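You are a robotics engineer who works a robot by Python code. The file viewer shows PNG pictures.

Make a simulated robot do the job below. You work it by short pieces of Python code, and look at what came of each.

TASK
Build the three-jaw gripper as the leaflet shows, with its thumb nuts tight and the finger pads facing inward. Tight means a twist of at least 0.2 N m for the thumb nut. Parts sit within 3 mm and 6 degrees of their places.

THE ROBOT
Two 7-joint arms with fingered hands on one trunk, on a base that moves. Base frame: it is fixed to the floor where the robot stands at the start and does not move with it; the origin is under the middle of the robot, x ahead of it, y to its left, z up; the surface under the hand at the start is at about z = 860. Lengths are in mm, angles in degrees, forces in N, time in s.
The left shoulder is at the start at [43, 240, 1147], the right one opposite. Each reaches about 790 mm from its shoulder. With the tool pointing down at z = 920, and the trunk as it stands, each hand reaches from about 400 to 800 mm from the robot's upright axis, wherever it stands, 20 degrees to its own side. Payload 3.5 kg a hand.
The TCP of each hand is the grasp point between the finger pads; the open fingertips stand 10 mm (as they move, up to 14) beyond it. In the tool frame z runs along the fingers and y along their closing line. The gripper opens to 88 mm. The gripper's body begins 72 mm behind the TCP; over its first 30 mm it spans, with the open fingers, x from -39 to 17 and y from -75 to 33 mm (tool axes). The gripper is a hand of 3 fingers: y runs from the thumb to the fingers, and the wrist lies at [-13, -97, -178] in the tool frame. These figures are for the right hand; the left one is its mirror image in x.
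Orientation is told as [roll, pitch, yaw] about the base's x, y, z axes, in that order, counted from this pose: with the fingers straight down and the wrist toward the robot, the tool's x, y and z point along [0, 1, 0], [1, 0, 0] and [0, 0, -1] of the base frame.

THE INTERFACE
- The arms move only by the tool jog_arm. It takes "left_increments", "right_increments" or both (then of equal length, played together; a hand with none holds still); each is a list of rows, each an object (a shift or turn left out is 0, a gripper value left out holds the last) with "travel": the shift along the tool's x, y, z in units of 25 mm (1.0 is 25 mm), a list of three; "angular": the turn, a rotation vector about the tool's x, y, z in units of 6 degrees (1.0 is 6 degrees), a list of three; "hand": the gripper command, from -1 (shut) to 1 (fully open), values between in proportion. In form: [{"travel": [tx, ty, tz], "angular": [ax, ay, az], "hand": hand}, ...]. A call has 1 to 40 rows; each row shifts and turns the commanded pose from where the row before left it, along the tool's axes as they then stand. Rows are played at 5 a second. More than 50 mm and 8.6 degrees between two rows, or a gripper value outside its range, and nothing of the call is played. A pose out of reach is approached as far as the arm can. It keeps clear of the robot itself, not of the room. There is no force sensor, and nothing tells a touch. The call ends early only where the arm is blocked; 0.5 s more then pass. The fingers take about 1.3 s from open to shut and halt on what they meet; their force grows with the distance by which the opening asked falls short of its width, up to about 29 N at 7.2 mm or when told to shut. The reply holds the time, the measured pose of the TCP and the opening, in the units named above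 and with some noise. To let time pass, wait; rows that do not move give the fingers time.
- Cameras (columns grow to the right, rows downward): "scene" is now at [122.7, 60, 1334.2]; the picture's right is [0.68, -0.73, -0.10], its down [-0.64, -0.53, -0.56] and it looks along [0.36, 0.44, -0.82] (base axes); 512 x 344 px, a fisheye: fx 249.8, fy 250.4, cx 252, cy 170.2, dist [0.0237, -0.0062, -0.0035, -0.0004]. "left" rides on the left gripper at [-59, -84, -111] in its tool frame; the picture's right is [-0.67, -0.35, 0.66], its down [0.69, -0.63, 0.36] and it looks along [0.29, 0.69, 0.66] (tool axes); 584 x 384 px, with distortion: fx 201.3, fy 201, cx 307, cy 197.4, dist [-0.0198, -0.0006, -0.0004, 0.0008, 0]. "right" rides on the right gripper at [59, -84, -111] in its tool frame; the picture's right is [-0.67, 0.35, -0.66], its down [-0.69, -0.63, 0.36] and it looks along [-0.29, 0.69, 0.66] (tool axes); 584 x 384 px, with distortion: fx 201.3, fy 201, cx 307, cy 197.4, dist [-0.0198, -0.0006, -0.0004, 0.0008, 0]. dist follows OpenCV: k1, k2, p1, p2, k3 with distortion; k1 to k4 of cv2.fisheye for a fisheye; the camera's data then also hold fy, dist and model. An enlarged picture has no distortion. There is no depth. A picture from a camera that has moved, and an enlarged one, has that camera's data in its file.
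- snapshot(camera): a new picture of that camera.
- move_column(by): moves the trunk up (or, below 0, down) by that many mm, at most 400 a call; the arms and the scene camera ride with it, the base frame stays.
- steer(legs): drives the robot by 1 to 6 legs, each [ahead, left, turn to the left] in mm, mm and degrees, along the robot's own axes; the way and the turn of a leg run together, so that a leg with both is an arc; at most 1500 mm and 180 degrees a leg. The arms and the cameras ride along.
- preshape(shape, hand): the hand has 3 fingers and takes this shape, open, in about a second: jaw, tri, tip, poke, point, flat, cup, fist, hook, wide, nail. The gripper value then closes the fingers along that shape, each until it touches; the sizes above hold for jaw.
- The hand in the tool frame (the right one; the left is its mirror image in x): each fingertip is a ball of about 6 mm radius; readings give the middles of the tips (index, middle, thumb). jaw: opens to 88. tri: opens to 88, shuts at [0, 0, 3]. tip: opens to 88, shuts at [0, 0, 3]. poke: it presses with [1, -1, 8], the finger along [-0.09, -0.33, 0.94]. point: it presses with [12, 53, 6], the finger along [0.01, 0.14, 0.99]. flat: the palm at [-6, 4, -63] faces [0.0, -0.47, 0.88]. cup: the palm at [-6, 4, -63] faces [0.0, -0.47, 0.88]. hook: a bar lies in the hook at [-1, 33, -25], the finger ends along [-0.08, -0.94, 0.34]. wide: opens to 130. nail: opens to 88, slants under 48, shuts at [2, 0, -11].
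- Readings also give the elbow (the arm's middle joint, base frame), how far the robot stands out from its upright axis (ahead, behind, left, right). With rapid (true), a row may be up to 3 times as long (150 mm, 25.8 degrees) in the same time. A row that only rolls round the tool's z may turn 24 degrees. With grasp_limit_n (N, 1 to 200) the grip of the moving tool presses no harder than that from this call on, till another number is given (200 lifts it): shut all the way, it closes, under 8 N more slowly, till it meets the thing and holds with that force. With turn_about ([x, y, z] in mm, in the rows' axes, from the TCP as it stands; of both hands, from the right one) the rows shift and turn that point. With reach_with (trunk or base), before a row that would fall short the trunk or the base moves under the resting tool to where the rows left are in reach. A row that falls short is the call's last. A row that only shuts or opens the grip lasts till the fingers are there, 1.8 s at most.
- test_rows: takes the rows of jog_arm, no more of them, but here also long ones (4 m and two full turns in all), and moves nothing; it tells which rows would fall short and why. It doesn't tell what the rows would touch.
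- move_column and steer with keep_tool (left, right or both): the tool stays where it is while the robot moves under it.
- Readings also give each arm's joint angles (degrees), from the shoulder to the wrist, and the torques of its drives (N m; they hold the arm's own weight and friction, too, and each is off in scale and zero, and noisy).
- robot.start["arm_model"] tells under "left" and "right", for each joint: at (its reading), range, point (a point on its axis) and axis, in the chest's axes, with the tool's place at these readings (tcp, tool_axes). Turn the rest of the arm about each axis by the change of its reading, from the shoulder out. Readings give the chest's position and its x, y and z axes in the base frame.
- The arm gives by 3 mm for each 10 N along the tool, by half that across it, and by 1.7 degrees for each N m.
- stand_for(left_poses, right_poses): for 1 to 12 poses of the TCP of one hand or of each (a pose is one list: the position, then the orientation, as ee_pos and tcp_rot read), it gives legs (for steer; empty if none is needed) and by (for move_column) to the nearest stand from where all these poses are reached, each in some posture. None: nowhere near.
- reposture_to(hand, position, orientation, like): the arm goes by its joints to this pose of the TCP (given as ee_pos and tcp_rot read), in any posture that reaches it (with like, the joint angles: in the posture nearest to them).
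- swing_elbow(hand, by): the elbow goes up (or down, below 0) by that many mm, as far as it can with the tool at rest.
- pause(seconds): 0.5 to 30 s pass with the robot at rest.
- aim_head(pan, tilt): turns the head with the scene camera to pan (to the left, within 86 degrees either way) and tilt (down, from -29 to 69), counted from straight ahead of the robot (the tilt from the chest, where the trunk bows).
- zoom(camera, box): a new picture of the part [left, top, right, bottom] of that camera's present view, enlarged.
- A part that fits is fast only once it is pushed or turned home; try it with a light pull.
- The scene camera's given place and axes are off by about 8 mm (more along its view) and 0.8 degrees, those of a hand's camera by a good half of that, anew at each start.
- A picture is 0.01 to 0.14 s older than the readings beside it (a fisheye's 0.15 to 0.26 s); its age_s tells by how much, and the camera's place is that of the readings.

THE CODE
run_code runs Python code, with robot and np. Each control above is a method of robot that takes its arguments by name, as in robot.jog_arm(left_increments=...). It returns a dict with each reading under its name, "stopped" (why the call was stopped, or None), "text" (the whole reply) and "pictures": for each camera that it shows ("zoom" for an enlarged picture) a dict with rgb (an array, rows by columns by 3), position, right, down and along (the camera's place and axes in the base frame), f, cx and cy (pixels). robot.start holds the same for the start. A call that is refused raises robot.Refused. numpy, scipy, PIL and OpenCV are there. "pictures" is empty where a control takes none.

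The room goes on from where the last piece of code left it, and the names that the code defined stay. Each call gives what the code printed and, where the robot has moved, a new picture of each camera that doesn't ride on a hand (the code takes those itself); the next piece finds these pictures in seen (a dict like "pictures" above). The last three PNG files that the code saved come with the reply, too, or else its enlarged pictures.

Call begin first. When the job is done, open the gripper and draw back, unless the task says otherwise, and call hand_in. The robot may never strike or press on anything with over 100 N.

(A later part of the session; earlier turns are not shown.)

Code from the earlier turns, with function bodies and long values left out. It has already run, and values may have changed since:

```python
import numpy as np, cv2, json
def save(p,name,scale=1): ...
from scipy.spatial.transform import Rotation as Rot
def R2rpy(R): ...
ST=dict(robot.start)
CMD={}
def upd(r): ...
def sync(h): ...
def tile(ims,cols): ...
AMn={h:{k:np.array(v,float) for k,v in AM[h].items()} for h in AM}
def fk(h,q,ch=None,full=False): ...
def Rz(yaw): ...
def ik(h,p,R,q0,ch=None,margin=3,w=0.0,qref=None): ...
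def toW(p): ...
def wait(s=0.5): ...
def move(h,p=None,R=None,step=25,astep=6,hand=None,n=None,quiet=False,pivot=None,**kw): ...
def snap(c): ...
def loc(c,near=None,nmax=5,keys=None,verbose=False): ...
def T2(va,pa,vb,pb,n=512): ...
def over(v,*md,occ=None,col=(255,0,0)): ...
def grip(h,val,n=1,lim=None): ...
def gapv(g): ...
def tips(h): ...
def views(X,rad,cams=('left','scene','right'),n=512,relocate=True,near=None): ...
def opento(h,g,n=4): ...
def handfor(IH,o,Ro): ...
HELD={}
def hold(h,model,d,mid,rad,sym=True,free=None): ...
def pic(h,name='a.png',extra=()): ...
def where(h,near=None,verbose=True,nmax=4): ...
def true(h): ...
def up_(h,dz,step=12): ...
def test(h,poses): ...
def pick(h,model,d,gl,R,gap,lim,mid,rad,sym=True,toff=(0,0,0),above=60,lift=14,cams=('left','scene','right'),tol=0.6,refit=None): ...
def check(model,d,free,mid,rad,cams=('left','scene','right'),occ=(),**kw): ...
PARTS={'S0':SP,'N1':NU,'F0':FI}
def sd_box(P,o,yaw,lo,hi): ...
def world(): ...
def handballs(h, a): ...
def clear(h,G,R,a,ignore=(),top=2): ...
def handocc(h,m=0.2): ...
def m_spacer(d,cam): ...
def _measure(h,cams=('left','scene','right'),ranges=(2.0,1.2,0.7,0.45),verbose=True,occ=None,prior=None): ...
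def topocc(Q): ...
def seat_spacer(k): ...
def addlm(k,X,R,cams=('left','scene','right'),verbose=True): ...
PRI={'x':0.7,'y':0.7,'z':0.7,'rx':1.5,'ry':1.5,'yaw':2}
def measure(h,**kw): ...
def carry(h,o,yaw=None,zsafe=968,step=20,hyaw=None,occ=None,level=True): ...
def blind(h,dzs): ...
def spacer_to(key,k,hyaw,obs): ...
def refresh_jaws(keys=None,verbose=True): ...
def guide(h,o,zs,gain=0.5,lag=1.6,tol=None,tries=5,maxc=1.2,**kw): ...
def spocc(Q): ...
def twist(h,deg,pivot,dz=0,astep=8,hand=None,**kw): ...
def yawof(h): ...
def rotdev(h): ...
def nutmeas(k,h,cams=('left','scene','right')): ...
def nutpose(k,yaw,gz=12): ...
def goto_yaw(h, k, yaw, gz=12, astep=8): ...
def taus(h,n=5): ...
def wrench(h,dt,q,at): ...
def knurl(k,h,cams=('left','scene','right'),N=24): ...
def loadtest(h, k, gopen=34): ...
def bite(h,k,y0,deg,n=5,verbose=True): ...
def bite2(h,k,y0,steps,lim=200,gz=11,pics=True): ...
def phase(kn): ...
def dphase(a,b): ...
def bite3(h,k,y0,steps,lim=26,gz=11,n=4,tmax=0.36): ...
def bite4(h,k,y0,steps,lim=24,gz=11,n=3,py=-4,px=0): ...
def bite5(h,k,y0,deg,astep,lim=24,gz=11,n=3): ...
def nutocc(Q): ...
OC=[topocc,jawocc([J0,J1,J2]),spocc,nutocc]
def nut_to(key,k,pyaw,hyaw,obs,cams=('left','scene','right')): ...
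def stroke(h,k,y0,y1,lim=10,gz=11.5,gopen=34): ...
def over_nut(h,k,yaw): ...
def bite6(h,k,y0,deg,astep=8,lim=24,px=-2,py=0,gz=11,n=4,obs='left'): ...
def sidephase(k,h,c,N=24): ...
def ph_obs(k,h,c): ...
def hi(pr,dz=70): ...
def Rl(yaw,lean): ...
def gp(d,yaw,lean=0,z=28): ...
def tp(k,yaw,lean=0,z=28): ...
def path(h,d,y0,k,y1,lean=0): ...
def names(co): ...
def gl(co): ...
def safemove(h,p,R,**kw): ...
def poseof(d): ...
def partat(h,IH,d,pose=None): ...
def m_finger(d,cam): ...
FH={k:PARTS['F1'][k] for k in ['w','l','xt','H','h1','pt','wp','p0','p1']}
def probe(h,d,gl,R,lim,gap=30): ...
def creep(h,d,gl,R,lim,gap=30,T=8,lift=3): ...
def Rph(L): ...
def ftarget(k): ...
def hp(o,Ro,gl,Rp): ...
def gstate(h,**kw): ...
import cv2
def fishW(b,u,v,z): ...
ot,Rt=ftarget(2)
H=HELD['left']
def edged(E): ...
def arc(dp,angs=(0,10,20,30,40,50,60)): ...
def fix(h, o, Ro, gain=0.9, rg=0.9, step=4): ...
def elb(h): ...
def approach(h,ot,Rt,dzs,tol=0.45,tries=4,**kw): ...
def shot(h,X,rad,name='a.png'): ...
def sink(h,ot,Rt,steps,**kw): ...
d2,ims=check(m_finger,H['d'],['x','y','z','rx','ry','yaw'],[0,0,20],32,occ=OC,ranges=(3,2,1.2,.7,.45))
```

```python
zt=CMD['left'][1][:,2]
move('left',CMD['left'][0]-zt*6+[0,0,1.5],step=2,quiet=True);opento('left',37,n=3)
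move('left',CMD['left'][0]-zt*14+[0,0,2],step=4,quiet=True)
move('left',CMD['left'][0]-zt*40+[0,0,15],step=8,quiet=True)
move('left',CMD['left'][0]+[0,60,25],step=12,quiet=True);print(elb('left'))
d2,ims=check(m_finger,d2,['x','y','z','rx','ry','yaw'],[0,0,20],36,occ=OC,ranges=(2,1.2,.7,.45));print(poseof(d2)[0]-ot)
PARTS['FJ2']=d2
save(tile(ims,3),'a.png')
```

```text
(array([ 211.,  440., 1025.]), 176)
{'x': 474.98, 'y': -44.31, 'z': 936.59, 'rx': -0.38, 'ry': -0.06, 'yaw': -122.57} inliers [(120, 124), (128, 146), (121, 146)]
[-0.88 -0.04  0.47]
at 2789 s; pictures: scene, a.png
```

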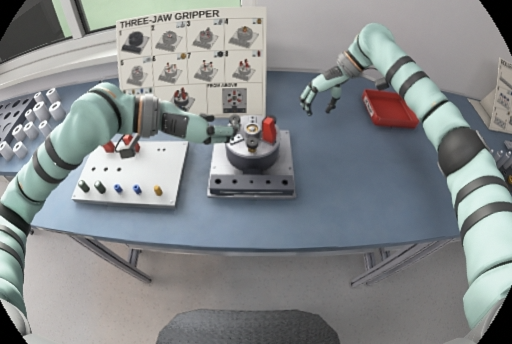

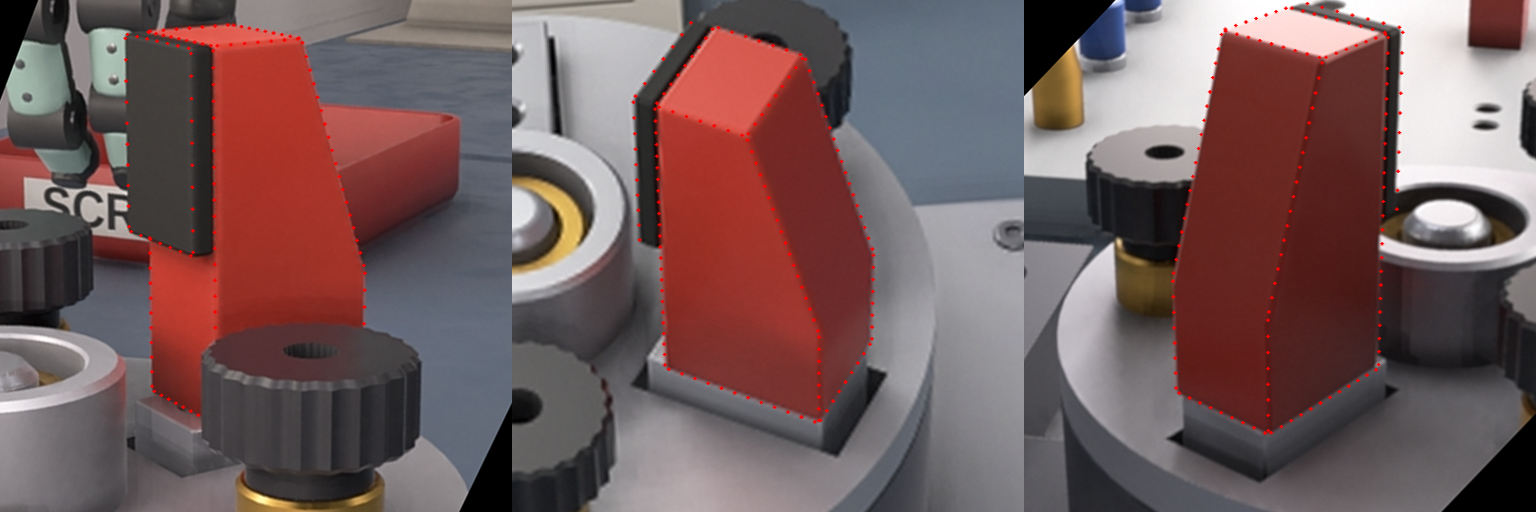

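```python
safemove('left',(450,150,1040),Rot.from_matrix([CMD['left'][1],Rz(-70)]).mean().as_matrix(),quiet=True);print(elb('left'))
safemove('left',(470,230,1020),Rz(-55),quiet=True);print(elb('left'),ST['left_joint angles'])
def Rps(L,s=1):
    # side grip: tool y = s*part y, wrist leaning outward (toward part +x) by L
    sn,c=np.sin(np.radians(L)),np.cos(np.radians(L));y=np.array([0,s,0.]);z=np.array([-sn,0,-c]);return np.array([np.cross(y,z),y,z]).T
for k in ('F1','F2'):
    d,ims=check(m_finger,PARTS[k],['x','y','z','yaw'],[0,0,26],36);PARTS[k]=d
for L,gl_ in [(25,[0,0,21]),(32,[0.3,0,20]),(40,[0.5,0,19])]:
  for h,key,k in (('left','F2',1),('right','F1',0)):
    o,Ro=poseof(PARTS[key]);ot,Rt=ftarget(k);a=hp(o,Ro,gl_,Rps(L));b=hp(ot,Rt,gl_,Rps(L))
    Rm=Rot.from_matrix([a[1],b[1]]).mean().as_matrix();R1=Rot.from_matrix([a[1],CMD[h][1]]).mean().as_matrix()
    print(L,h,R2rpy(a[1]),R2rpy(b[1]),test(h,[((a[0]+CMD[h][0])/2+[0,0,110],R1),hi(a,80),a,hi(a,110),((a[0]+b[0])/2+[0,0,90],Rm),hi(b,50),b]).split('\n')[0][:200])
    print('   pick',clear(h,o+Ro@gl_,a[1],21,ignore=(key,),top=2),'place',clear(h,ot+Rt@gl_,b[1],15,top=3),'open',clear(h,ot+Rt@gl_,b[1],19,top=3))
save(tile(ims,3),'a.png')
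```

```text
(array([ 197.,  481., 1113.]), 264)
(array([ 194.,  484., 1161.]), 311) [68.6, 76.7, -47.6, 104.1, 120.9, -72.8, 7.1]
{'x': 499.64, 'y': 290.46, 'z': 878.1, 'yaw': -94.79} inliers [(126, 148), (128, 146), (116, 147)]
{'x': 501.15, 'y': 365.95, 'z': 878.01, 'yaw': -90.8} inliers [(35, 37), (134, 146), (120, 150)]
25 left [25.   0.  -0.8] [  25.      0.   -150.99] every row is in reach
   pick [('tray', 11.2), ('F1', 29.4)] place [('N2', 7.0), ('N0', 11.8), ('jaw1', 12.8)] open [('N2', 4.9), ('N0', 9.0), ('jaw1', 14.6)]
25 right [25.    0.   -4.79] [25.    0.   88.44] right hand would fall short: row 4, 5, 6, 10, 11 (row 4: the arm would meet the robot's body; short by 8.0 mm and 2.0 degrees; the last pose is in reach with the trunk moved by -50.0 mm; with reach_wi
   pick [('tray', 11.3), ('F2', 52.9)] place [('N0', 6.7), ('N1', 11.8), ('jaw0', 13.0)] open [('N0', 4.6), ('N1', 9.0), ('jaw0', 14.9)]
32 left [32.   0.  -0.8] [  32.      0.   -150.99] every row is in reach
   pick [('tray', 9.6), ('F1', 21.9)] place [('N2', 7.3), ('jaw1', 11.2), ('N0', 12.0)] open [('N2', 5.3), ('N0', 9.0), ('jaw1', 13.1)]
32 right [32.    0.   -4.79] [32.    0.   88.44] right hand would fall short: row 6, 10, 11 (row 6: the arm would meet the other arm; short by 8.0 mm and 0.0 degrees; the last pose is in reach with the trunk moved by -100.0 mm; with reach_with the r
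   pick [('tray', 9.7), ('F2', 53.6)] place [('N0', 7.0), ('jaw0', 11.3), ('N1', 12.0)] open [('N0', 5.0), ('N1', 9.0), ('jaw0', 13.4)]
40 left [40.   0.  -0.8] [  40.      0.   -150.99] every row is in reach
   pick [('tray', 7.8), ('F1', 11.5)] place [('N2', 7.8), ('jaw1', 9.5), ('N0', 11.8)] open [('N2', 5.7), ('N0', 8.8), ('jaw1', 11.6)]
40 right [40.    0.   -4.79] [40.    0.   88.44] right hand would fall short: row 9, 10, 11 (row 9: the arm is stretched; short by 8.0 mm and 3.0 degrees; the last pose is in reach with the trunk moved by -150.0 mm; with reach_with the robot looks f
   pick [('tray', 7.9), ('F2', 54.3)] place [('N0', 7.5), ('leaflet', 8.5), ('jaw0', 9.7)] open [('N0', 5.3), ('leaflet', 8.5), ('N1', 8.8)]
at 2795 s; pictures: scene, a.png
```

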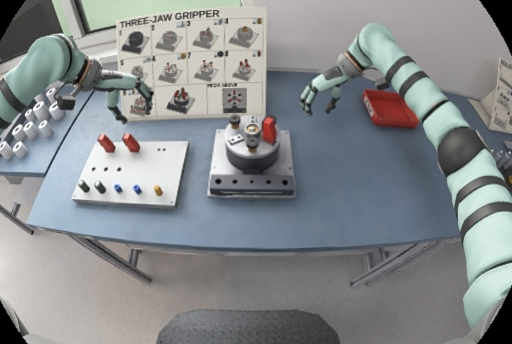

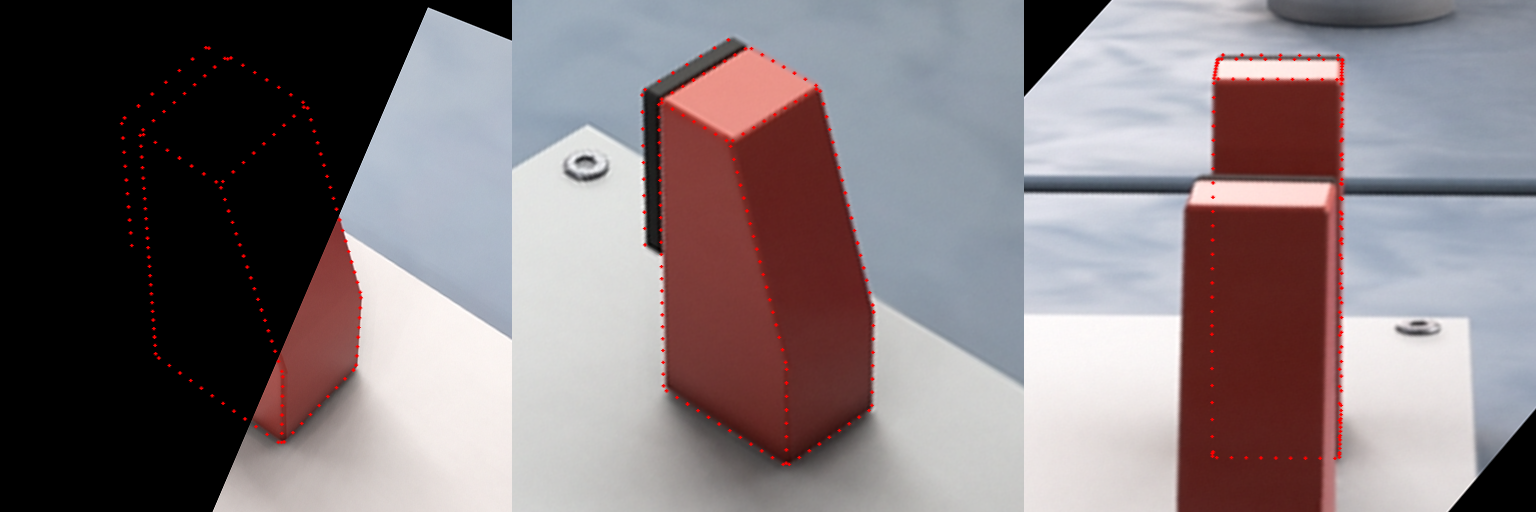

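```python
safemove('right',(500,-170,1030),Rz(60),quiet=True);safemove('left',(430,400,1030),Rz(-50),quiet=True);print(elb('left'),elb('right'))
def drive(a,l):
    o_=upd(robot.steer(legs=[[a,l,0]]));wait();sync('left');sync('right');print(o_['stopped'],toW(np.r_[ST['robot x, y, heading'][:2],0]),ST['robot x, y, heading'][2],elb('left'),elb('right'))
drive(35,25)
for L,gl_ in [(15,[0,0,17.5]),(20,[0,0,18]),(25,[0,0,19])]:
    h,key,k='right','F1',0
    o,Ro=poseof(PARTS[key]);ot,Rt=ftarget(k);a=hp(o,Ro,gl_,Rps(L));b=hp(ot,Rt,gl_,Rps(L))
    Rm=Rot.from_matrix([a[1],b[1]]).mean().as_matrix();R1=Rot.from_matrix([a[1],CMD[h][1]]).mean().as_matrix()
    print(L,h,test(h,[((495,30,1030),R1),hi(a,70),a,hi(a,60),((510,130,1010),Rm),hi(b,50),b]).split('\n')[0][:300])
    print('   pick',clear(h,o+Ro@gl_,a[1],21,ignore=(key,),top=2),'place',clear(h,ot+Rt@gl_,b[1],15,top=3),'open',clear(h,ot+Rt@gl_,b[1],19,top=3))
save(snap('left')['rgb'],'a.png')
```

```text
(array([  92.,  526., 1203.]), 388) (array([ 246., -441., 1133.]), 273)
None [-12.67  24.82   0.  ] 25.2 (array([ 126.,  554., 1201.]), 371) (array([ 283., -414., 1131.]), 271)
15 right every row is in reach
   pick [('tray', 8.7), ('F2', 52.5)] place [('N0', 2.8), ('N1', 10.6), ('jaw0', 10.9)] open [('N0', 1.0), ('N1', 8.0), ('studl', 11.4)]
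20 right every row is in reach
   pick [('tray', 8.7), ('F2', 52.7)] place [('N0', 3.9), ('jaw0', 10.8), ('N1', 11.0)] open [('N0', 2.0), ('N1', 8.4), ('studl', 12.5)]
25 right every row is in reach
   pick [('tray', 9.3), ('F2', 52.9)] place [('N0', 5.3), ('jaw0', 11.2), ('N1', 11.5)] open [('N0', 3.3), ('N1', 8.7), ('jaw0', 13.2)]
at 2801 s; pictures: scene, a.png
```

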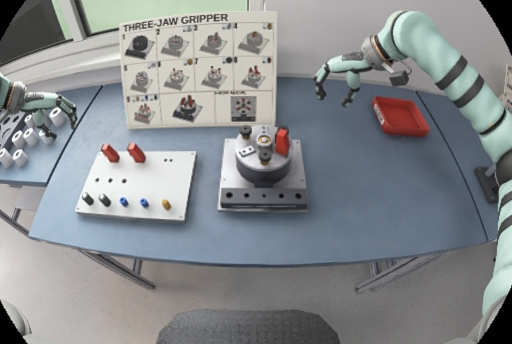

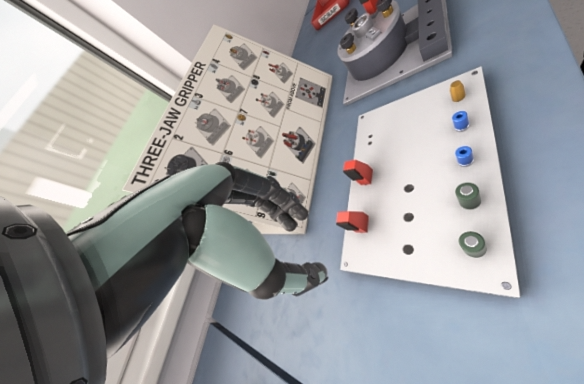

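```python
LS=25;GS=[0.3,0,20]
d,ims=check(m_finger,PARTS['F1'],['x','y','z','yaw'],[0,0,26],36,cams=('left','scene'));PARTS['F1']=d
o,Ro=poseof(d);Rg=Rot.from_euler('z',-92.5,degrees=True).as_matrix()@Rps(LS);a=hp(o,Ro,GS,Rps(LS))
R1=Rot.from_matrix([Rg,CMD['right'][1]]).mean().as_matrix()
safemove('right',(495,30,1040),R1,quiet=True);print(elb('right'))
safemove('right',(497,200,1000),Rg,quiet=True);print(elb('right'));assert elb('right')[0][2]>1000
pick('right',m_finger,d,GS,Rg,30,10,[0,0,20],38,sym=False,above=60,lift=0,cams=('left','right'))
print(elb('right'));gstate('right',cams=('left','right'));pic('right')
```

```text
{'x': 499.73, 'y': 290.5, 'z': 877.86, 'yaw': -94.97} inliers [(130, 148), (138, 146)]
(array([ 334., -339., 1150.]), 290)
(array([ 357., -174., 1133.]), 273)
grasp err [ 0.21 -1.89 -0.77] tries 4 bias [ 2.52 -0.57 -0.63]
gap 15.9 tips [[6.7, 12.0, 2.8], [-7.0, 11.1, 3.0], [-1.1, -15.2, 1.8]]
(array([ 327.,  -72., 1122.]), 262)
gap 15.8 tips in part [[-4.7, 12.1, 22.0], [7.7, 11.8, 16.0], [4.1, -14.7, 19.5]] o [499.92 290.27 877.82] tilt 0.0 -0.1 yaw -95.4 inh [-6.3  -0.41 20.98] [0.9, 0.9]
at 2817 s; pictures: scene, a.png
```

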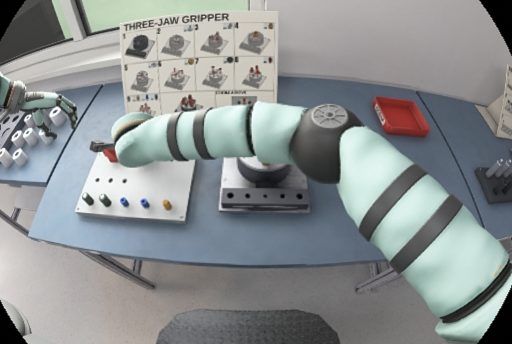

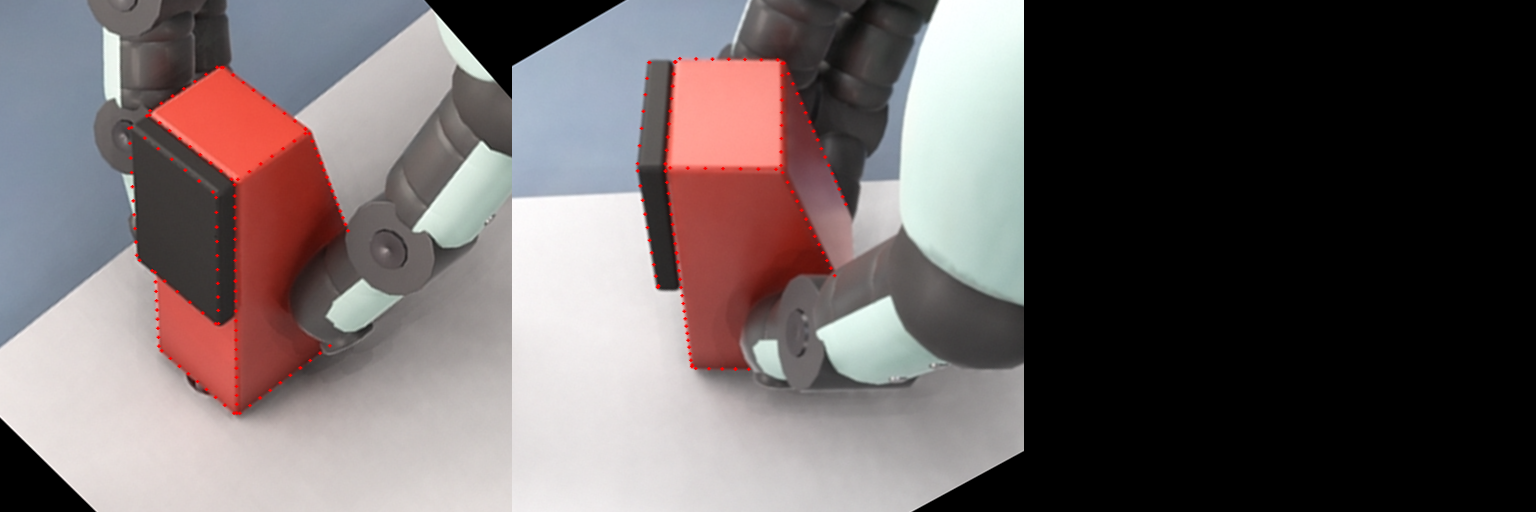

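```python
opento('right',30,n=2);wait()
print([l for l in ST['text'].split('\n') if 'reach' in l or 'short' in l],ST['right_joint angles'])
d,ims=check(m_finger,PARTS['F1'],['x','y','z','yaw'],[0,0,26],36,cams=('left','right'));PARTS['F1']=d
o,Ro=poseof(d);pg,Rg=hp(o,Ro,GS,Rps(LS))
print(test('right',[(CMD['right'][0]+[0,4,0],Rg)]).split('\n')[0])
def centre2(h,pg,R,tol=0.6,n=5):
    for i in range(n):
        p,Rr=where(h,pg,False);e=p-pg;r=np.degrees(Rot.from_matrix(Rr@R.T).as_rotvec());print('  e',e,'rot',r)
        if np.linalg.norm(e*[1,1,.6])<tol and np.abs(r).max()<1.2: return True
        Q=Rot.from_rotvec(np.radians(-r*(0.9 if np.abs(r).max()>1.0 else 0))).as_matrix()
        o_=move(h,CMD[h][0]-0.75*e,Q@CMD[h][1],step=4,quiet=True)
        if 'short' in o_['text']: print([l for l in o_['text'].split('\n') if 'short' in l])
    return False
print(centre2('right',pg,Rg))
save(tile(ims,3),'a.png')
```

```text
[] [97.8, -3.4, -85.4, 59.3, 65.3, -66.7, 129.0]
{'x': 500.09, 'y': 290.66, 'z': 877.87, 'yaw': -94.91} inliers [(126, 141), (89, 118)]
every row is in reach
  e [-0.08 -2.04 -0.8 ] rot [ 0.06 -0.21  2.26]
  e [-1.17 -1.79  0.87] rot [-0.03 -0.05  0.5 ]
  e [-0.64 -0.41 -0.23] rot [ 0.02 -0.08  0.58]
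  e [1.   1.03 0.  ] rot [ 0.09 -0.07  0.69]
  e [-0.62  1.01 -0.23] rot [ 0.01 -0.05  0.44]
False
at 2824 s; pictures: scene, a.png
```

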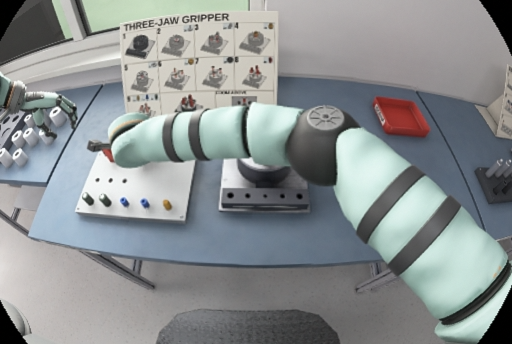

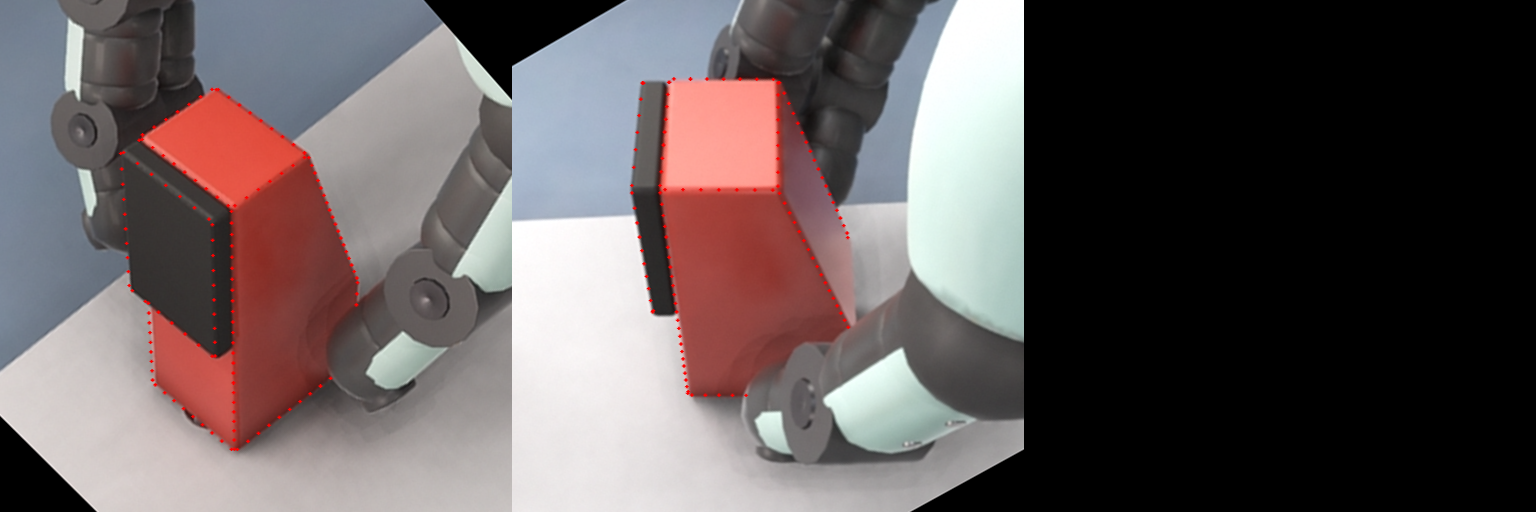

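```python
print(centre2('right',pg,Rg,tol=0.8,n=3))
grip('right',-1,lim=10);wait();loc('right',pg,nmax=4);hold('right',m_finger,dict(d,rx=0,ry=0),[0,0,20],38,False)
CM=('left','right');dd=gstate('right',cams=CM);o2,R2=poseof(dd);T=(tips('right')-o2)@R2
if abs(T[:2,0].mean())<1.3 and abs(T[2,0]-T[:2,0].mean())<1.6:
    up_('right',5,step=2.5);gstate('right',cams=CM);up_('right',7,step=2.5);gstate('right',cams=CM);wait(1.5);gstate('right',cams=CM)
pic('right')
```

```text
e [-0.49  0.26  0.42] rot [ 0.06 -0.12  0.52]
True
gap 12.1 tips in part [[-7.3, 11.0, 23.8], [5.4, 11.0, 16.4], [-0.2, -15.4, 21.1]] o [500.05 289.84 877.33] tilt -0.3 0.5 yaw -95.6 inh [-9.56  0.3  21.4 ] [0.9, 0.9]
gap 12.1 tips in part [[-7.5, 12.2, 22.3], [5.6, 12.1, 15.4], [-0.4, -14.3, 20.3]] o [499.48 289.96 883.84] tilt 2.2 -0.5 yaw -95.4 inh [-8.38 -0.49 20.82] [0.9, 0.9]
gap 12.1 tips in part [[-7.4, 12.1, 22.8], [5.9, 12.5, 15.3], [-0.4, -14.4, 20.0]] o [498.67 289.71 891.51] tilt 0.5 0.9 yaw -95.2 inh [-8.99 -0.87 20.51] [0.9, 1.0]
gap 12.1 tips in part [[-7.4, 11.8, 23.1], [6.0, 12.2, 15.6], [-0.4, -14.7, 20.2]] o [499.23 290.2  891.1 ] tilt 0.5 1.0 yaw -95.1 inh [-9.06 -0.61 20.81] [0.9, 0.9]
at 2832 s; pictures: scene, a.png
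```

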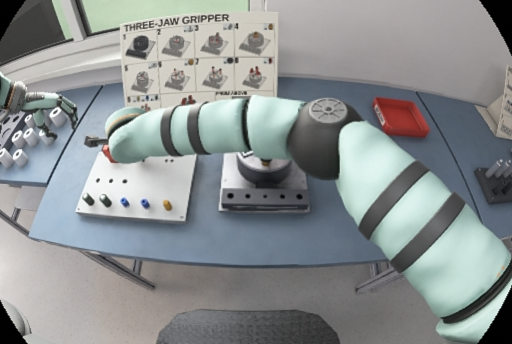

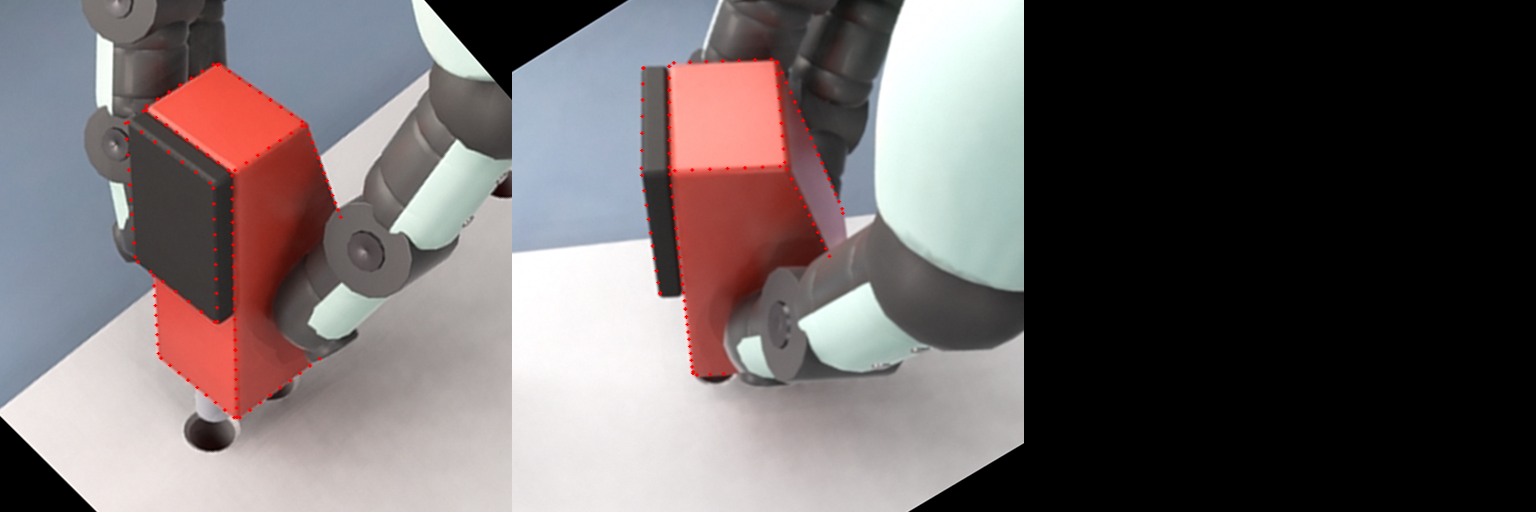

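```python
del PARTS['F1']
H=HELD['right'];ot,Rt=ftarget(0);BIG=dict(ranges=(3,2,1.2,.7,.45),prior={k:3*v for k,v in PRI.items()})
safemove('right',CMD['right'][0]+[0,-70,25],CMD['right'][1],step=8,quiet=True);gstate('right',cams=CM,**BIG);print(elb('right'))
p,R=handfor(H['IH'],[505,170,975],Rot.from_euler('z',-60,degrees=True).as_matrix());safemove('right',p,R,step=8,astep=4,quiet=True);gstate('right',cams=CM,**BIG);print(elb('right'))
p,R=handfor(H['IH'],[ot[0],ot[1],975],Rt);safemove('right',p,R,step=10,astep=4,quiet=True);print(elb('right'))
dd=gstate('right',cams=('scene','right'),occ=OC,**BIG);pic('right')
print(test('left',[((470,220,1000),Rz(-55)),((460,125,950),Rz(-55))]).split('\n')[0])
```

```text
gap 12.2 tips in part [[-7.2, 12.0, 21.5], [5.7, 12.3, 15.2], [0.3, -13.5, 19.4]] o [498.59 220.53 915.27] tilt 1.1 -0.3 yaw -93.9 inh [-9.36 -0.54 20.5 ] [0.9, 0.9]
(array([ 356., -141., 1147.]), 287)
gap 0.0 tips in part [[-8.1, 3.2, 25.7], [6.3, 1.1, 20.9], [-1.5, -2.4, 23.6]] o [505.65 168.6  972.47] tilt 1.9 2.4 yaw -58.8 inh [-9.1  -0.29 23.62] [0.5, 0.3]
(array([ 362., -223., 1173.]), 313)
(array([ 357., -258., 1131.]), 271)
gap 0.0 tips in part [[-7.4, 4.4, 23.8], [7.0, 2.2, 19.1], [-1.0, -1.3, 21.7]] o [540.08 -13.59 977.24] tilt -0.6 0.5 yaw -0.4 inh [-7.72 -1.64 22.15] [0.4, 0.5]
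every row is in reach
at 2843 s; pictures: scene, a.png
```

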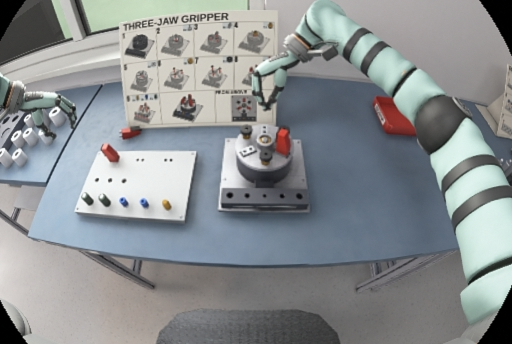

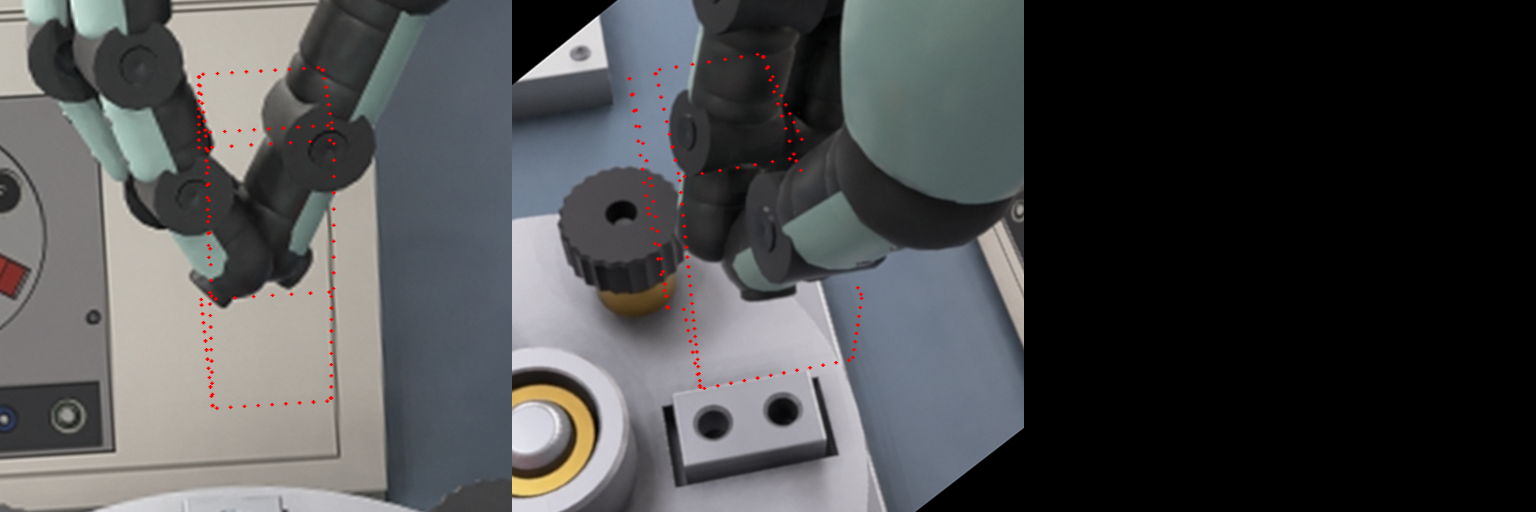

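```python
grip('right',gapv(34));safemove('right',(520,-150,1040),Rz(70),quiet=True)
b=snap('scene');X=fishW(b,131,133,869);print(X)
V=views(X,55,('left','scene','right'))
V2=views(np.array([440,300,885.]),150,('left','scene'))
save(tile([v['rgb'] for v in V+V2],3),'a.png')
```

```text
[602.96 354.76 869.  ]
at 2846 s; pictures: scene, a.png
```

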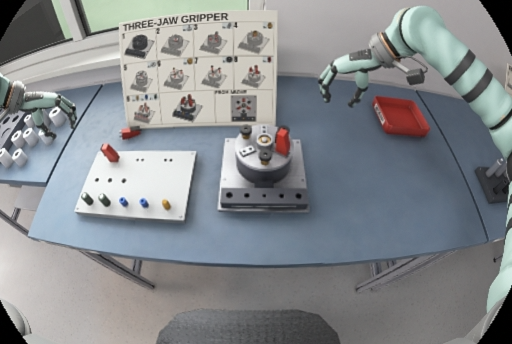

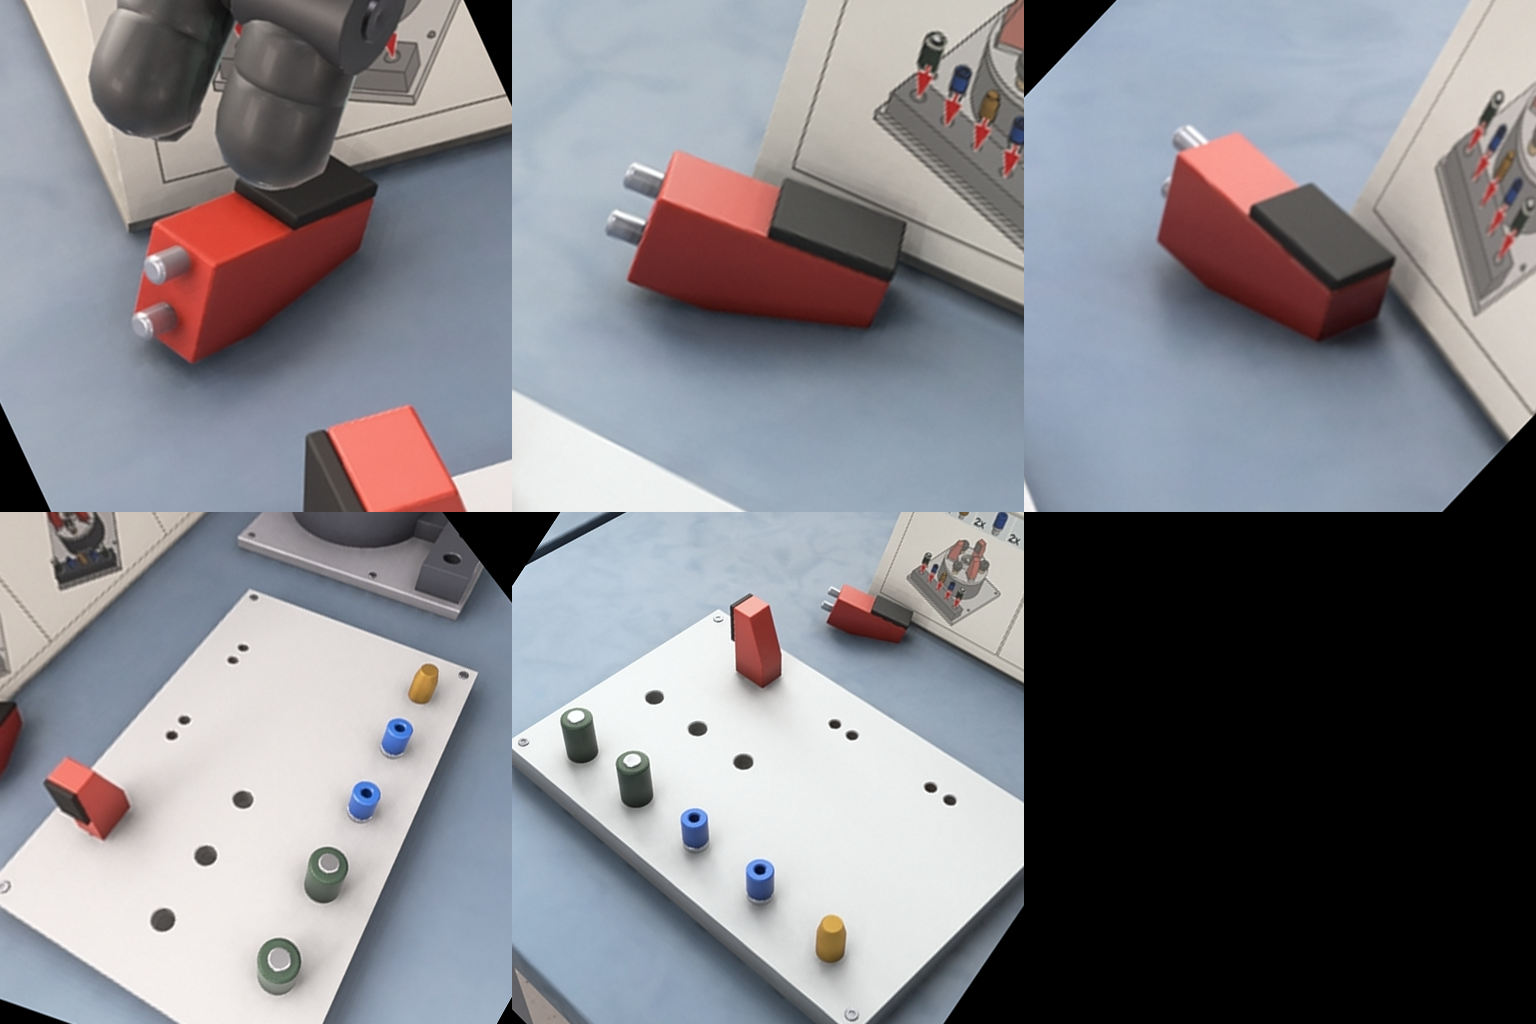

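```python
d,ims=check(m_finger,PARTS['F2'],['x','y','z','yaw'],[0,0,26],36,cams=('left','scene'));PARTS['F2']=d
o,Ro=poseof(d);GS=[0,0,18];Rn=Rot.from_euler('z',-91.3,degrees=True).as_matrix();pg,Rg=hp(o,Rn,GS,Rps(10))
grip('left',gapv(30));safemove('left',pg+[0,0,70],Rg,quiet=True);move('left',pg+[0,0,10],step=10,quiet=True);move('left',pg,step=4,quiet=True)
safemove('right',(520,60,1040),Rz(75),quiet=True)
print(centre2('left',pg,Rg,tol=0.7))
def yawtest(h,d,angs):
    hold(h,m_finger,dict(d,rx=0,ry=0),[0,0,20],38,False);cur=0
    for a_ in angs:
        if a_!=cur: twist(h,a_-cur,[0,0,0],astep=2);cur=a_
        dd=measure(h,verbose=False,prior={k:3*v for k,v in PRI.items()});p,R=true(h);hy=np.degrees(np.arctan2(R[1,1],R[0,1]))-90
        print('   hand %.1f part %.1f rel %.1f tilt %.1f %.1f'%(hy,dd['yaw'],dd['yaw']-hy,dd['rx'],dd['ry']),'gap',ST[h+'_finger_gap'],ST[h+'_fingertips'],[round(a/max(b_,1),1) for a,b_ in dd['_inl']])
    return dd
ANG=[0,4,9,4,0,-4,-9,-4,0]
print('tri force 10');grip('left',-1,lim=10);wait();up_('left',2,step=2);dd=yawtest('left',d,ANG);up_('left',-2,step=2);opento('left',30,n=2);wait()
pic('left')
```

```text
{'x': 501.38, 'y': 365.99, 'z': 878.18, 'yaw': -91.76} inliers [(133, 146), (132, 146)]
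  e [ 0.01  2.86 -0.57] rot [ 0.07 -0.34 -0.14]
  e [-0.3  -0.39  1.86] rot [ 0.17 -0.34 -0.19]
  e [-0.74 -1.65 -0.1 ] rot [ 0.15 -0.32 -0.17]
  e [ 0.12 -0.9  -0.02] rot [ 0.11 -0.34 -0.16]
  e [ 0.13 -0.9  -0.02] rot [ 0.11 -0.34 -0.16]
False
tri force 10
   hand -91.5 part -90.0 rel 1.4 tilt -0.5 0.1 gap 14.6 [[-7.4, 11.7, 3.5], [8.3, 11.4, 3.0], [-1.1, -13.6, 1.7]] [0.8, 0.5, 0.9]
   hand -87.4 part -85.1 rel 2.2 tilt 1.8 0.1 gap 14.6 [[-7.4, 11.7, 3.5], [8.3, 11.4, 3.0], [-1.1, -13.6, 1.7]] [0.7, 0.6, 0.8]
   hand -82.4 part -84.9 rel -2.5 tilt -0.3 0.2 gap 14.0 [[-7.1, 10.9, 3.1], [8.3, 11.4, 3.0], [1.0, -14.1, 1.8]] [0.6, 0.8, 0.9]
   hand -87.4 part -87.2 rel 0.1 tilt -0.7 0.8 gap 14.2 [[-7.6, 12.3, 4.0], [7.3, 11.8, 3.3], [-0.7, -13.4, 1.4]] [0.7, 0.5, 0.9]
   hand -91.1 part -89.8 rel 1.2 tilt -0.7 0.2 gap 14.2 [[-7.6, 12.3, 4.0], [7.3, 11.8, 3.3], [-0.7, -13.4, 1.4]] [0.7, 0.8, 0.9]
   hand -95.3 part -94.1 rel 1.2 tilt -1.7 0.9 gap 14.2 [[-7.6, 12.3, 4.0], [7.3, 11.8, 3.3], [0.0, -14.0, 2.4]] [0.7, 0.6, 1.0]
   hand -99.8 part -97.9 rel 1.9 tilt -2.2 0.6 gap 14.2 [[-7.6, 12.3, 4.0], [7.5, 11.5, 3.0], [-1.4, -13.2, 1.3]] [0.8, 0.7, 0.9]
   hand -95.3 part -97.7 rel -2.4 tilt -0.5 -0.7 gap 14.2 [[-7.6, 12.3, 4.0], [7.5, 11.5, 3.0], [-1.4, -14.5, 1.7]] [0.7, 0.7, 0.9]
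   hand -91.5 part -90.4 rel 1.1 tilt -0.4 0.6 gap 14.2 [[-7.6, 12.3, 4.0], [7.5, 11.5, 3.0], [-1.4, -14.5, 1.7]] [0.7, 0.9, 0.9]
at 2877 s; pictures: scene, a.png
```

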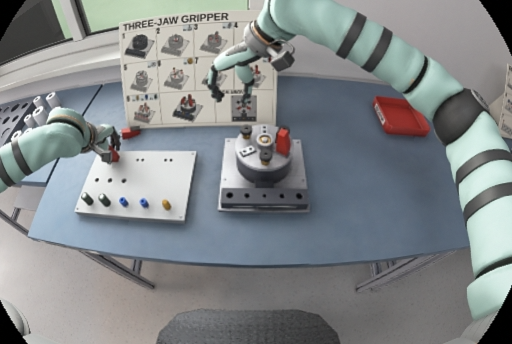

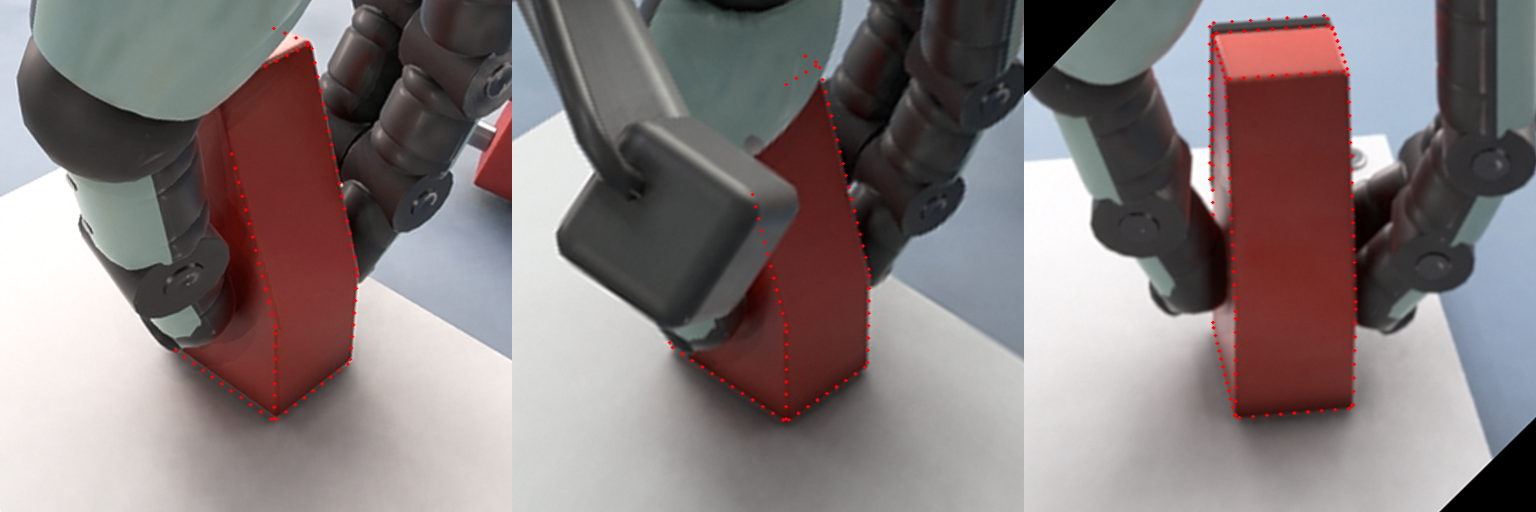

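```python
A_=[T2(V[1],a_,V[2],b_) for a_,b_ in [((679-512,152),(1239-1024,132)),((660-512,196),(1178-1024,155)),((905-512,223),(1394-1024,260)),((893-512,272),(1338-1024,285))]];print(A_)
move('left',CMD['left'][0]+[0,0,70],step=10,quiet=True);safemove('left',(540,430,990),Rz(-55),quiet=True);print(elb('left'))
P_=np.array([a_[0] for a_ in A_]);f0=(P_[0]+P_[1])/2;t0=(P_[2]+P_[3])/2;u=t0-f0;az=np.arctan2(u[1],u[0]);s18=np.arctan2(FH['l']/2-FH['xt'],FH['H']-FH['h1'])
zc=np.array([np.cos(az)*np.cos(s18),np.sin(az)*np.cos(s18),-np.sin(s18)]);xc=np.array([-np.cos(az)*np.sin(s18),-np.sin(az)*np.sin(s18),-np.cos(s18)]);RB1=np.array([xc,np.cross(zc,xc),zc]).T
o=f0+xc*FH['l']/2;print(np.degrees(az),np.degrees(s18),o)
F1L=dict(FH,x=o[0],y=o[1],z=o[2],yaw=0,rx=0,ry=0,Rb=RB1)
F1L,ims=check(m_finger,F1L,['x','y','z','yaw','rx','ry'],[0,0,22],45,ranges=(3,2,1.2,.7,.45))
save(tile(ims,3),'a.png');print(poseof(F1L))
b=snap('scene');print([np.round(fishW(b,u_,v_,862)) for u_,v_ in [(128,128),(277,126)]])
```

```text
[(array([599.92, 375.85, 889.48]), 0.08), (array([584.94, 369.71, 889.03]), 0.57), (array([621.36, 331.88, 876.28]), 0.36), (array([606.98, 325.15, 875.55]), 0.3)]
(array([ 203.,  527., 1141.]), 290)
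-63.84308357424529 18.136738587739735 [590.75 376.21 877.59]
{'x': 591.84, 'y': 377.72, 'z': 876.62, 'yaw': -0.66, 'rx': -0.92, 'ry': -0.01} inliers [(143, 190), (161, 186), (135, 171)]
(array([591.84, 377.72, 876.62]), array([[-0.13,  0.9 ,  0.41],
       [ 0.27,  0.43, -0.86],
       [-0.95, -0.01, -0.3 ]]))
[array([634., 379., 862.]), array([629., -49., 862.])]
at 2882 s; pictures: scene, a.png
```

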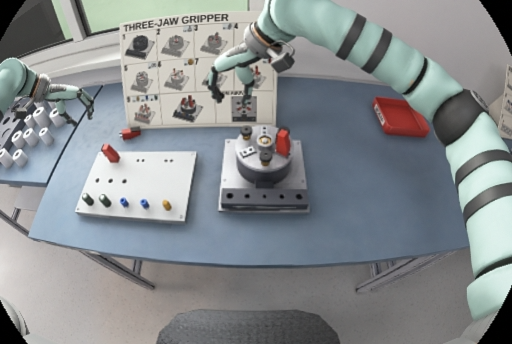

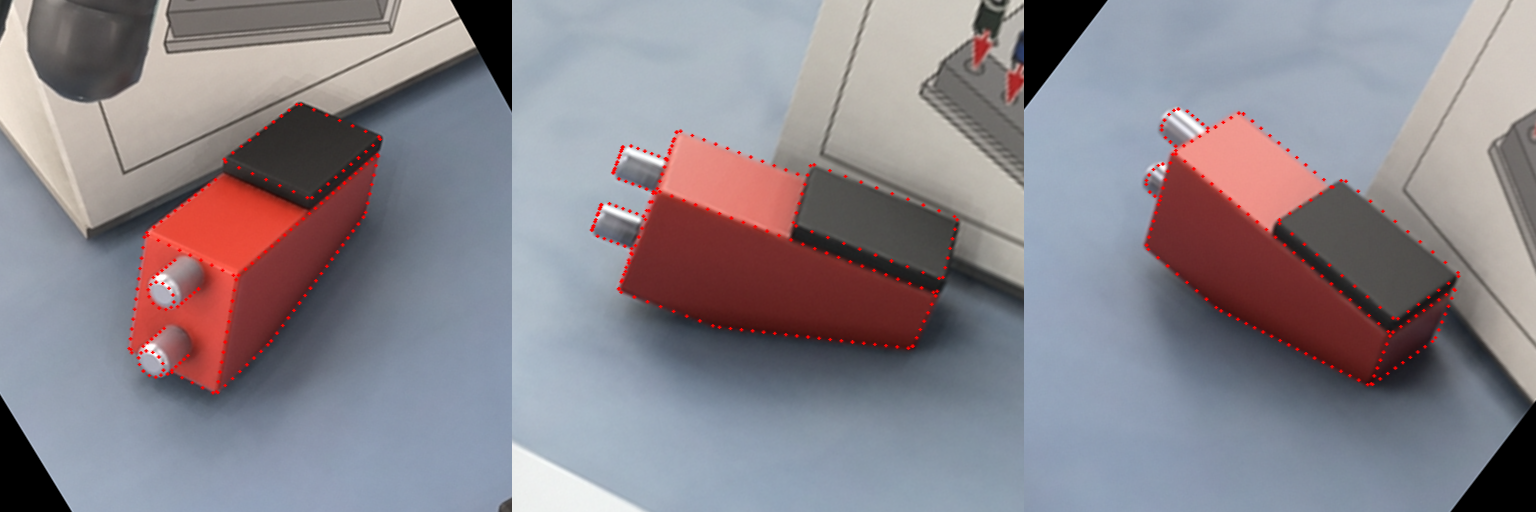

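```python
b=snap('scene')
def fishray(b,u,v):
    K=np.array([[249.8,0,252],[0,250.4,170.2],[0,0,1]]);D=np.array([0.0237,-0.0062,-0.0035,-0.0004])
    x,y=cv2.fisheye.undistortPoints(np.array([[[u,v]]],float),K,D)[0,0];return b['right']*x+b['down']*y+b['along']
r_=fishray(b,120,22);print('leaflet top left',b['position']+r_*(381-b['position'][1])/r_[1])
rng=np.random.default_rng(0)
def sols(h,p,R,n=40,margin=8):
    out=[];rgs=AMn[h]['range']
    for i in range(n):
        q0=rng.uniform(rgs[:,0]+10,rgs[:,1]-10);q0[:4]=np.array([60,50,-30,90])+rng.normal(0,20,4)
        q,e=ik(h,p,R,q0,margin=margin)
        if e<1:
            E=fk(h,q,full=True)[2][3];m=np.min(np.minimum(q-rgs[:,0],rgs[:,1]-q));out.append((np.round(q).astype(int).tolist(),np.round(E).astype(int).tolist(),int(m)))
    return out
o,Ro=poseof(PARTS['F2']);ot,Rt=ftarget(0)
for nm,(p,R) in (('pick',hp(o,Ro,[0,0,19],Rps(20,-1))),('place',hp(ot,Rt,[0,0,19],Rps(20,-1)))):
    print(nm,R2rpy(R));S_=sols('left',p,R)
    for s in sorted(S_,key=lambda s:(s[0][5]>0,s[1][2]))[::2]: print('  ',s)
```

```text
leaflet top left [ 791.88  381.   1125.02]
pick [-20.     0.   178.24]
   ([82, -8, 79, 58, 15, 156, -101], [333, 173, 1055], 8)
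   ([85, -9, 86, 58, 17, 147, -93], [336, 167, 1068], 14)
   ([89, 47, -93, 58, -136, 147, -28], [340, 385, 1150], 17)
   ([91, 47, -99, 58, -128, 142, -25], [341, 381, 1159], 22)
   ([92, 47, -100, 58, -127, 141, -24], [342, 380, 1161], 23)
   ([93, 47, -103, 58, -123, 138, -23], [343, 377, 1166], 25)
   ([97, 46, -111, 58, -113, 132, -20], [346, 369, 1179], 31)
   ([100, 44, -119, 58, -103, 127, -18], [348, 360, 1190], 27)
   ([100, 44, -121, 57, -102, 126, -18], [349, 358, 1191], 26)
place [-20.     0.   -91.56]
   ([84, 4, -9, 31, 108, -124, -10], [350, 191, 1092], 26)
   ([88, 12, -45, 32, 136, -109, -17], [359, 215, 1113], 28)
   ([91, 15, -59, 32, 148, -103, -21], [361, 220, 1126], 16)
   ([91, 15, -59, 32, 147, -103, -21], [361, 220, 1126], 16)
   ([91, 15, -60, 32, 148, -103, -21], [361, 220, 1127], 15)
   ([92, 15, -62, 32, 149, -102, -21], [362, 220, 1128], 14)
   ([92, 15, -62, 32, 150, -102, -22], [362, 220, 1129], 13)
   ([106, 15, -119, 32, -156, -91, -41], [361, 204, 1180], 8)
   ([106, 15, -119, 32, -156, -91, -41], [361, 204, 1180], 8)
   ([106, 15, -119, 32, -156, -91, -41], [361, 204, 1180], 8)
   ([106, 15, -119, 32, -156, -91, -41], [361, 204, 1180], 8)
   ([107, 15, -123, 32, -151, -91, -42], [360, 201, 1183], 12)
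   ([85, -6, 27, 31, 156, 136, 68], [340, 160, 1090], 8)
   ([90, 14, -53, 32, -104, 106, 94], [360, 218, 1120], 29)
   ([92, 15, -64, 32, -92, 102, 95], [362, 220, 1130], 29)
   ([94, 16, -73, 32, -81, 99, 95], [363, 221, 1140], 29)
   ([97, 17, -84, 32, -68, 95, 94], [363, 220, 1151], 29)
   ([99, 17, -92, 32, -59, 94, 92], [363, 218, 1158], 29)
   ([101, 17, -99, 32, -51, 92, 91], [363, 215, 1165], 29)
at 2882 s; pictures: none, as the robot has not moved
```

```python
def world2():
    W=_world();W['leaflet']=lambda P:np.max([(632-P[:,0])*0.857+(P[:,2]-860)*0.515,P[:,1]-384,-52-P[:,1]],0);W['bench']=lambda P:P[:,2]-860.2
    return W
if '_world' not in globals(): _world=world
world=world2
o,Ro=poseof(F1L);GL1=[-2.0,0,20];G=o+Ro@GL1;yw=np.degrees(np.arctan2(Ro[1,1],Ro[0,1]));R=Rz(yw)
print(G,yw,clear('left',G,R,21,top=4))
print(test('left',[((570,380,980),Rz(-10)),(G+[0,0,60],R),(G,R)]).split('\n')[0])
safemove('left',(570,380,980),Rz(-10),quiet=True);print(elb('left'))
safemove('left',G+[0,0,70],R,quiet=True);print(elb('left'))
pick('left',m_finger,F1L,GL1,R,29,8,[0,0,22],40,sym=False,above=50,lift=0,refit=['x','y','yaw'])
print(elb('left'));gstate('left');pic('left')
```

```text
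[600.29 359.94 872.58] 25.49218771627418 [('leaflet', 3.6), ('bench', 5.4), ('tray', 40.0), ('F2', 50.9)]
every row is in reach
(array([ 207.,  522., 1157.]), 304)
(array([ 261.,  482., 1137.]), 277)
{'x': 591.8, 'y': 377.45, 'yaw': -0.43} inliers [(77, 109), (140, 168), (93, 131)]
grasp err [-0.46 -0.24 -0.71] tries 4 bias [1.8  0.19 0.5 ]
gap 11.0 tips [[-7.9, 9.9, 4.1], [7.0, 11.4, 2.8], [0.9, -15.4, 3.0]]
(array([ 263.,  481., 1104.]), 244)
gap 11.0 tips in part [[-2.2, 11.5, 27.9], [0.9, 12.9, 13.3], [0.7, -13.8, 19.6]] o [590.45 376.54 877.43] tilt -2.1 2.3 yaw -0.9 inh [19.39 -1.24 -2.69] [0.5, 0.6, 0.7]
at 2896 s; pictures: scene, a.png
```

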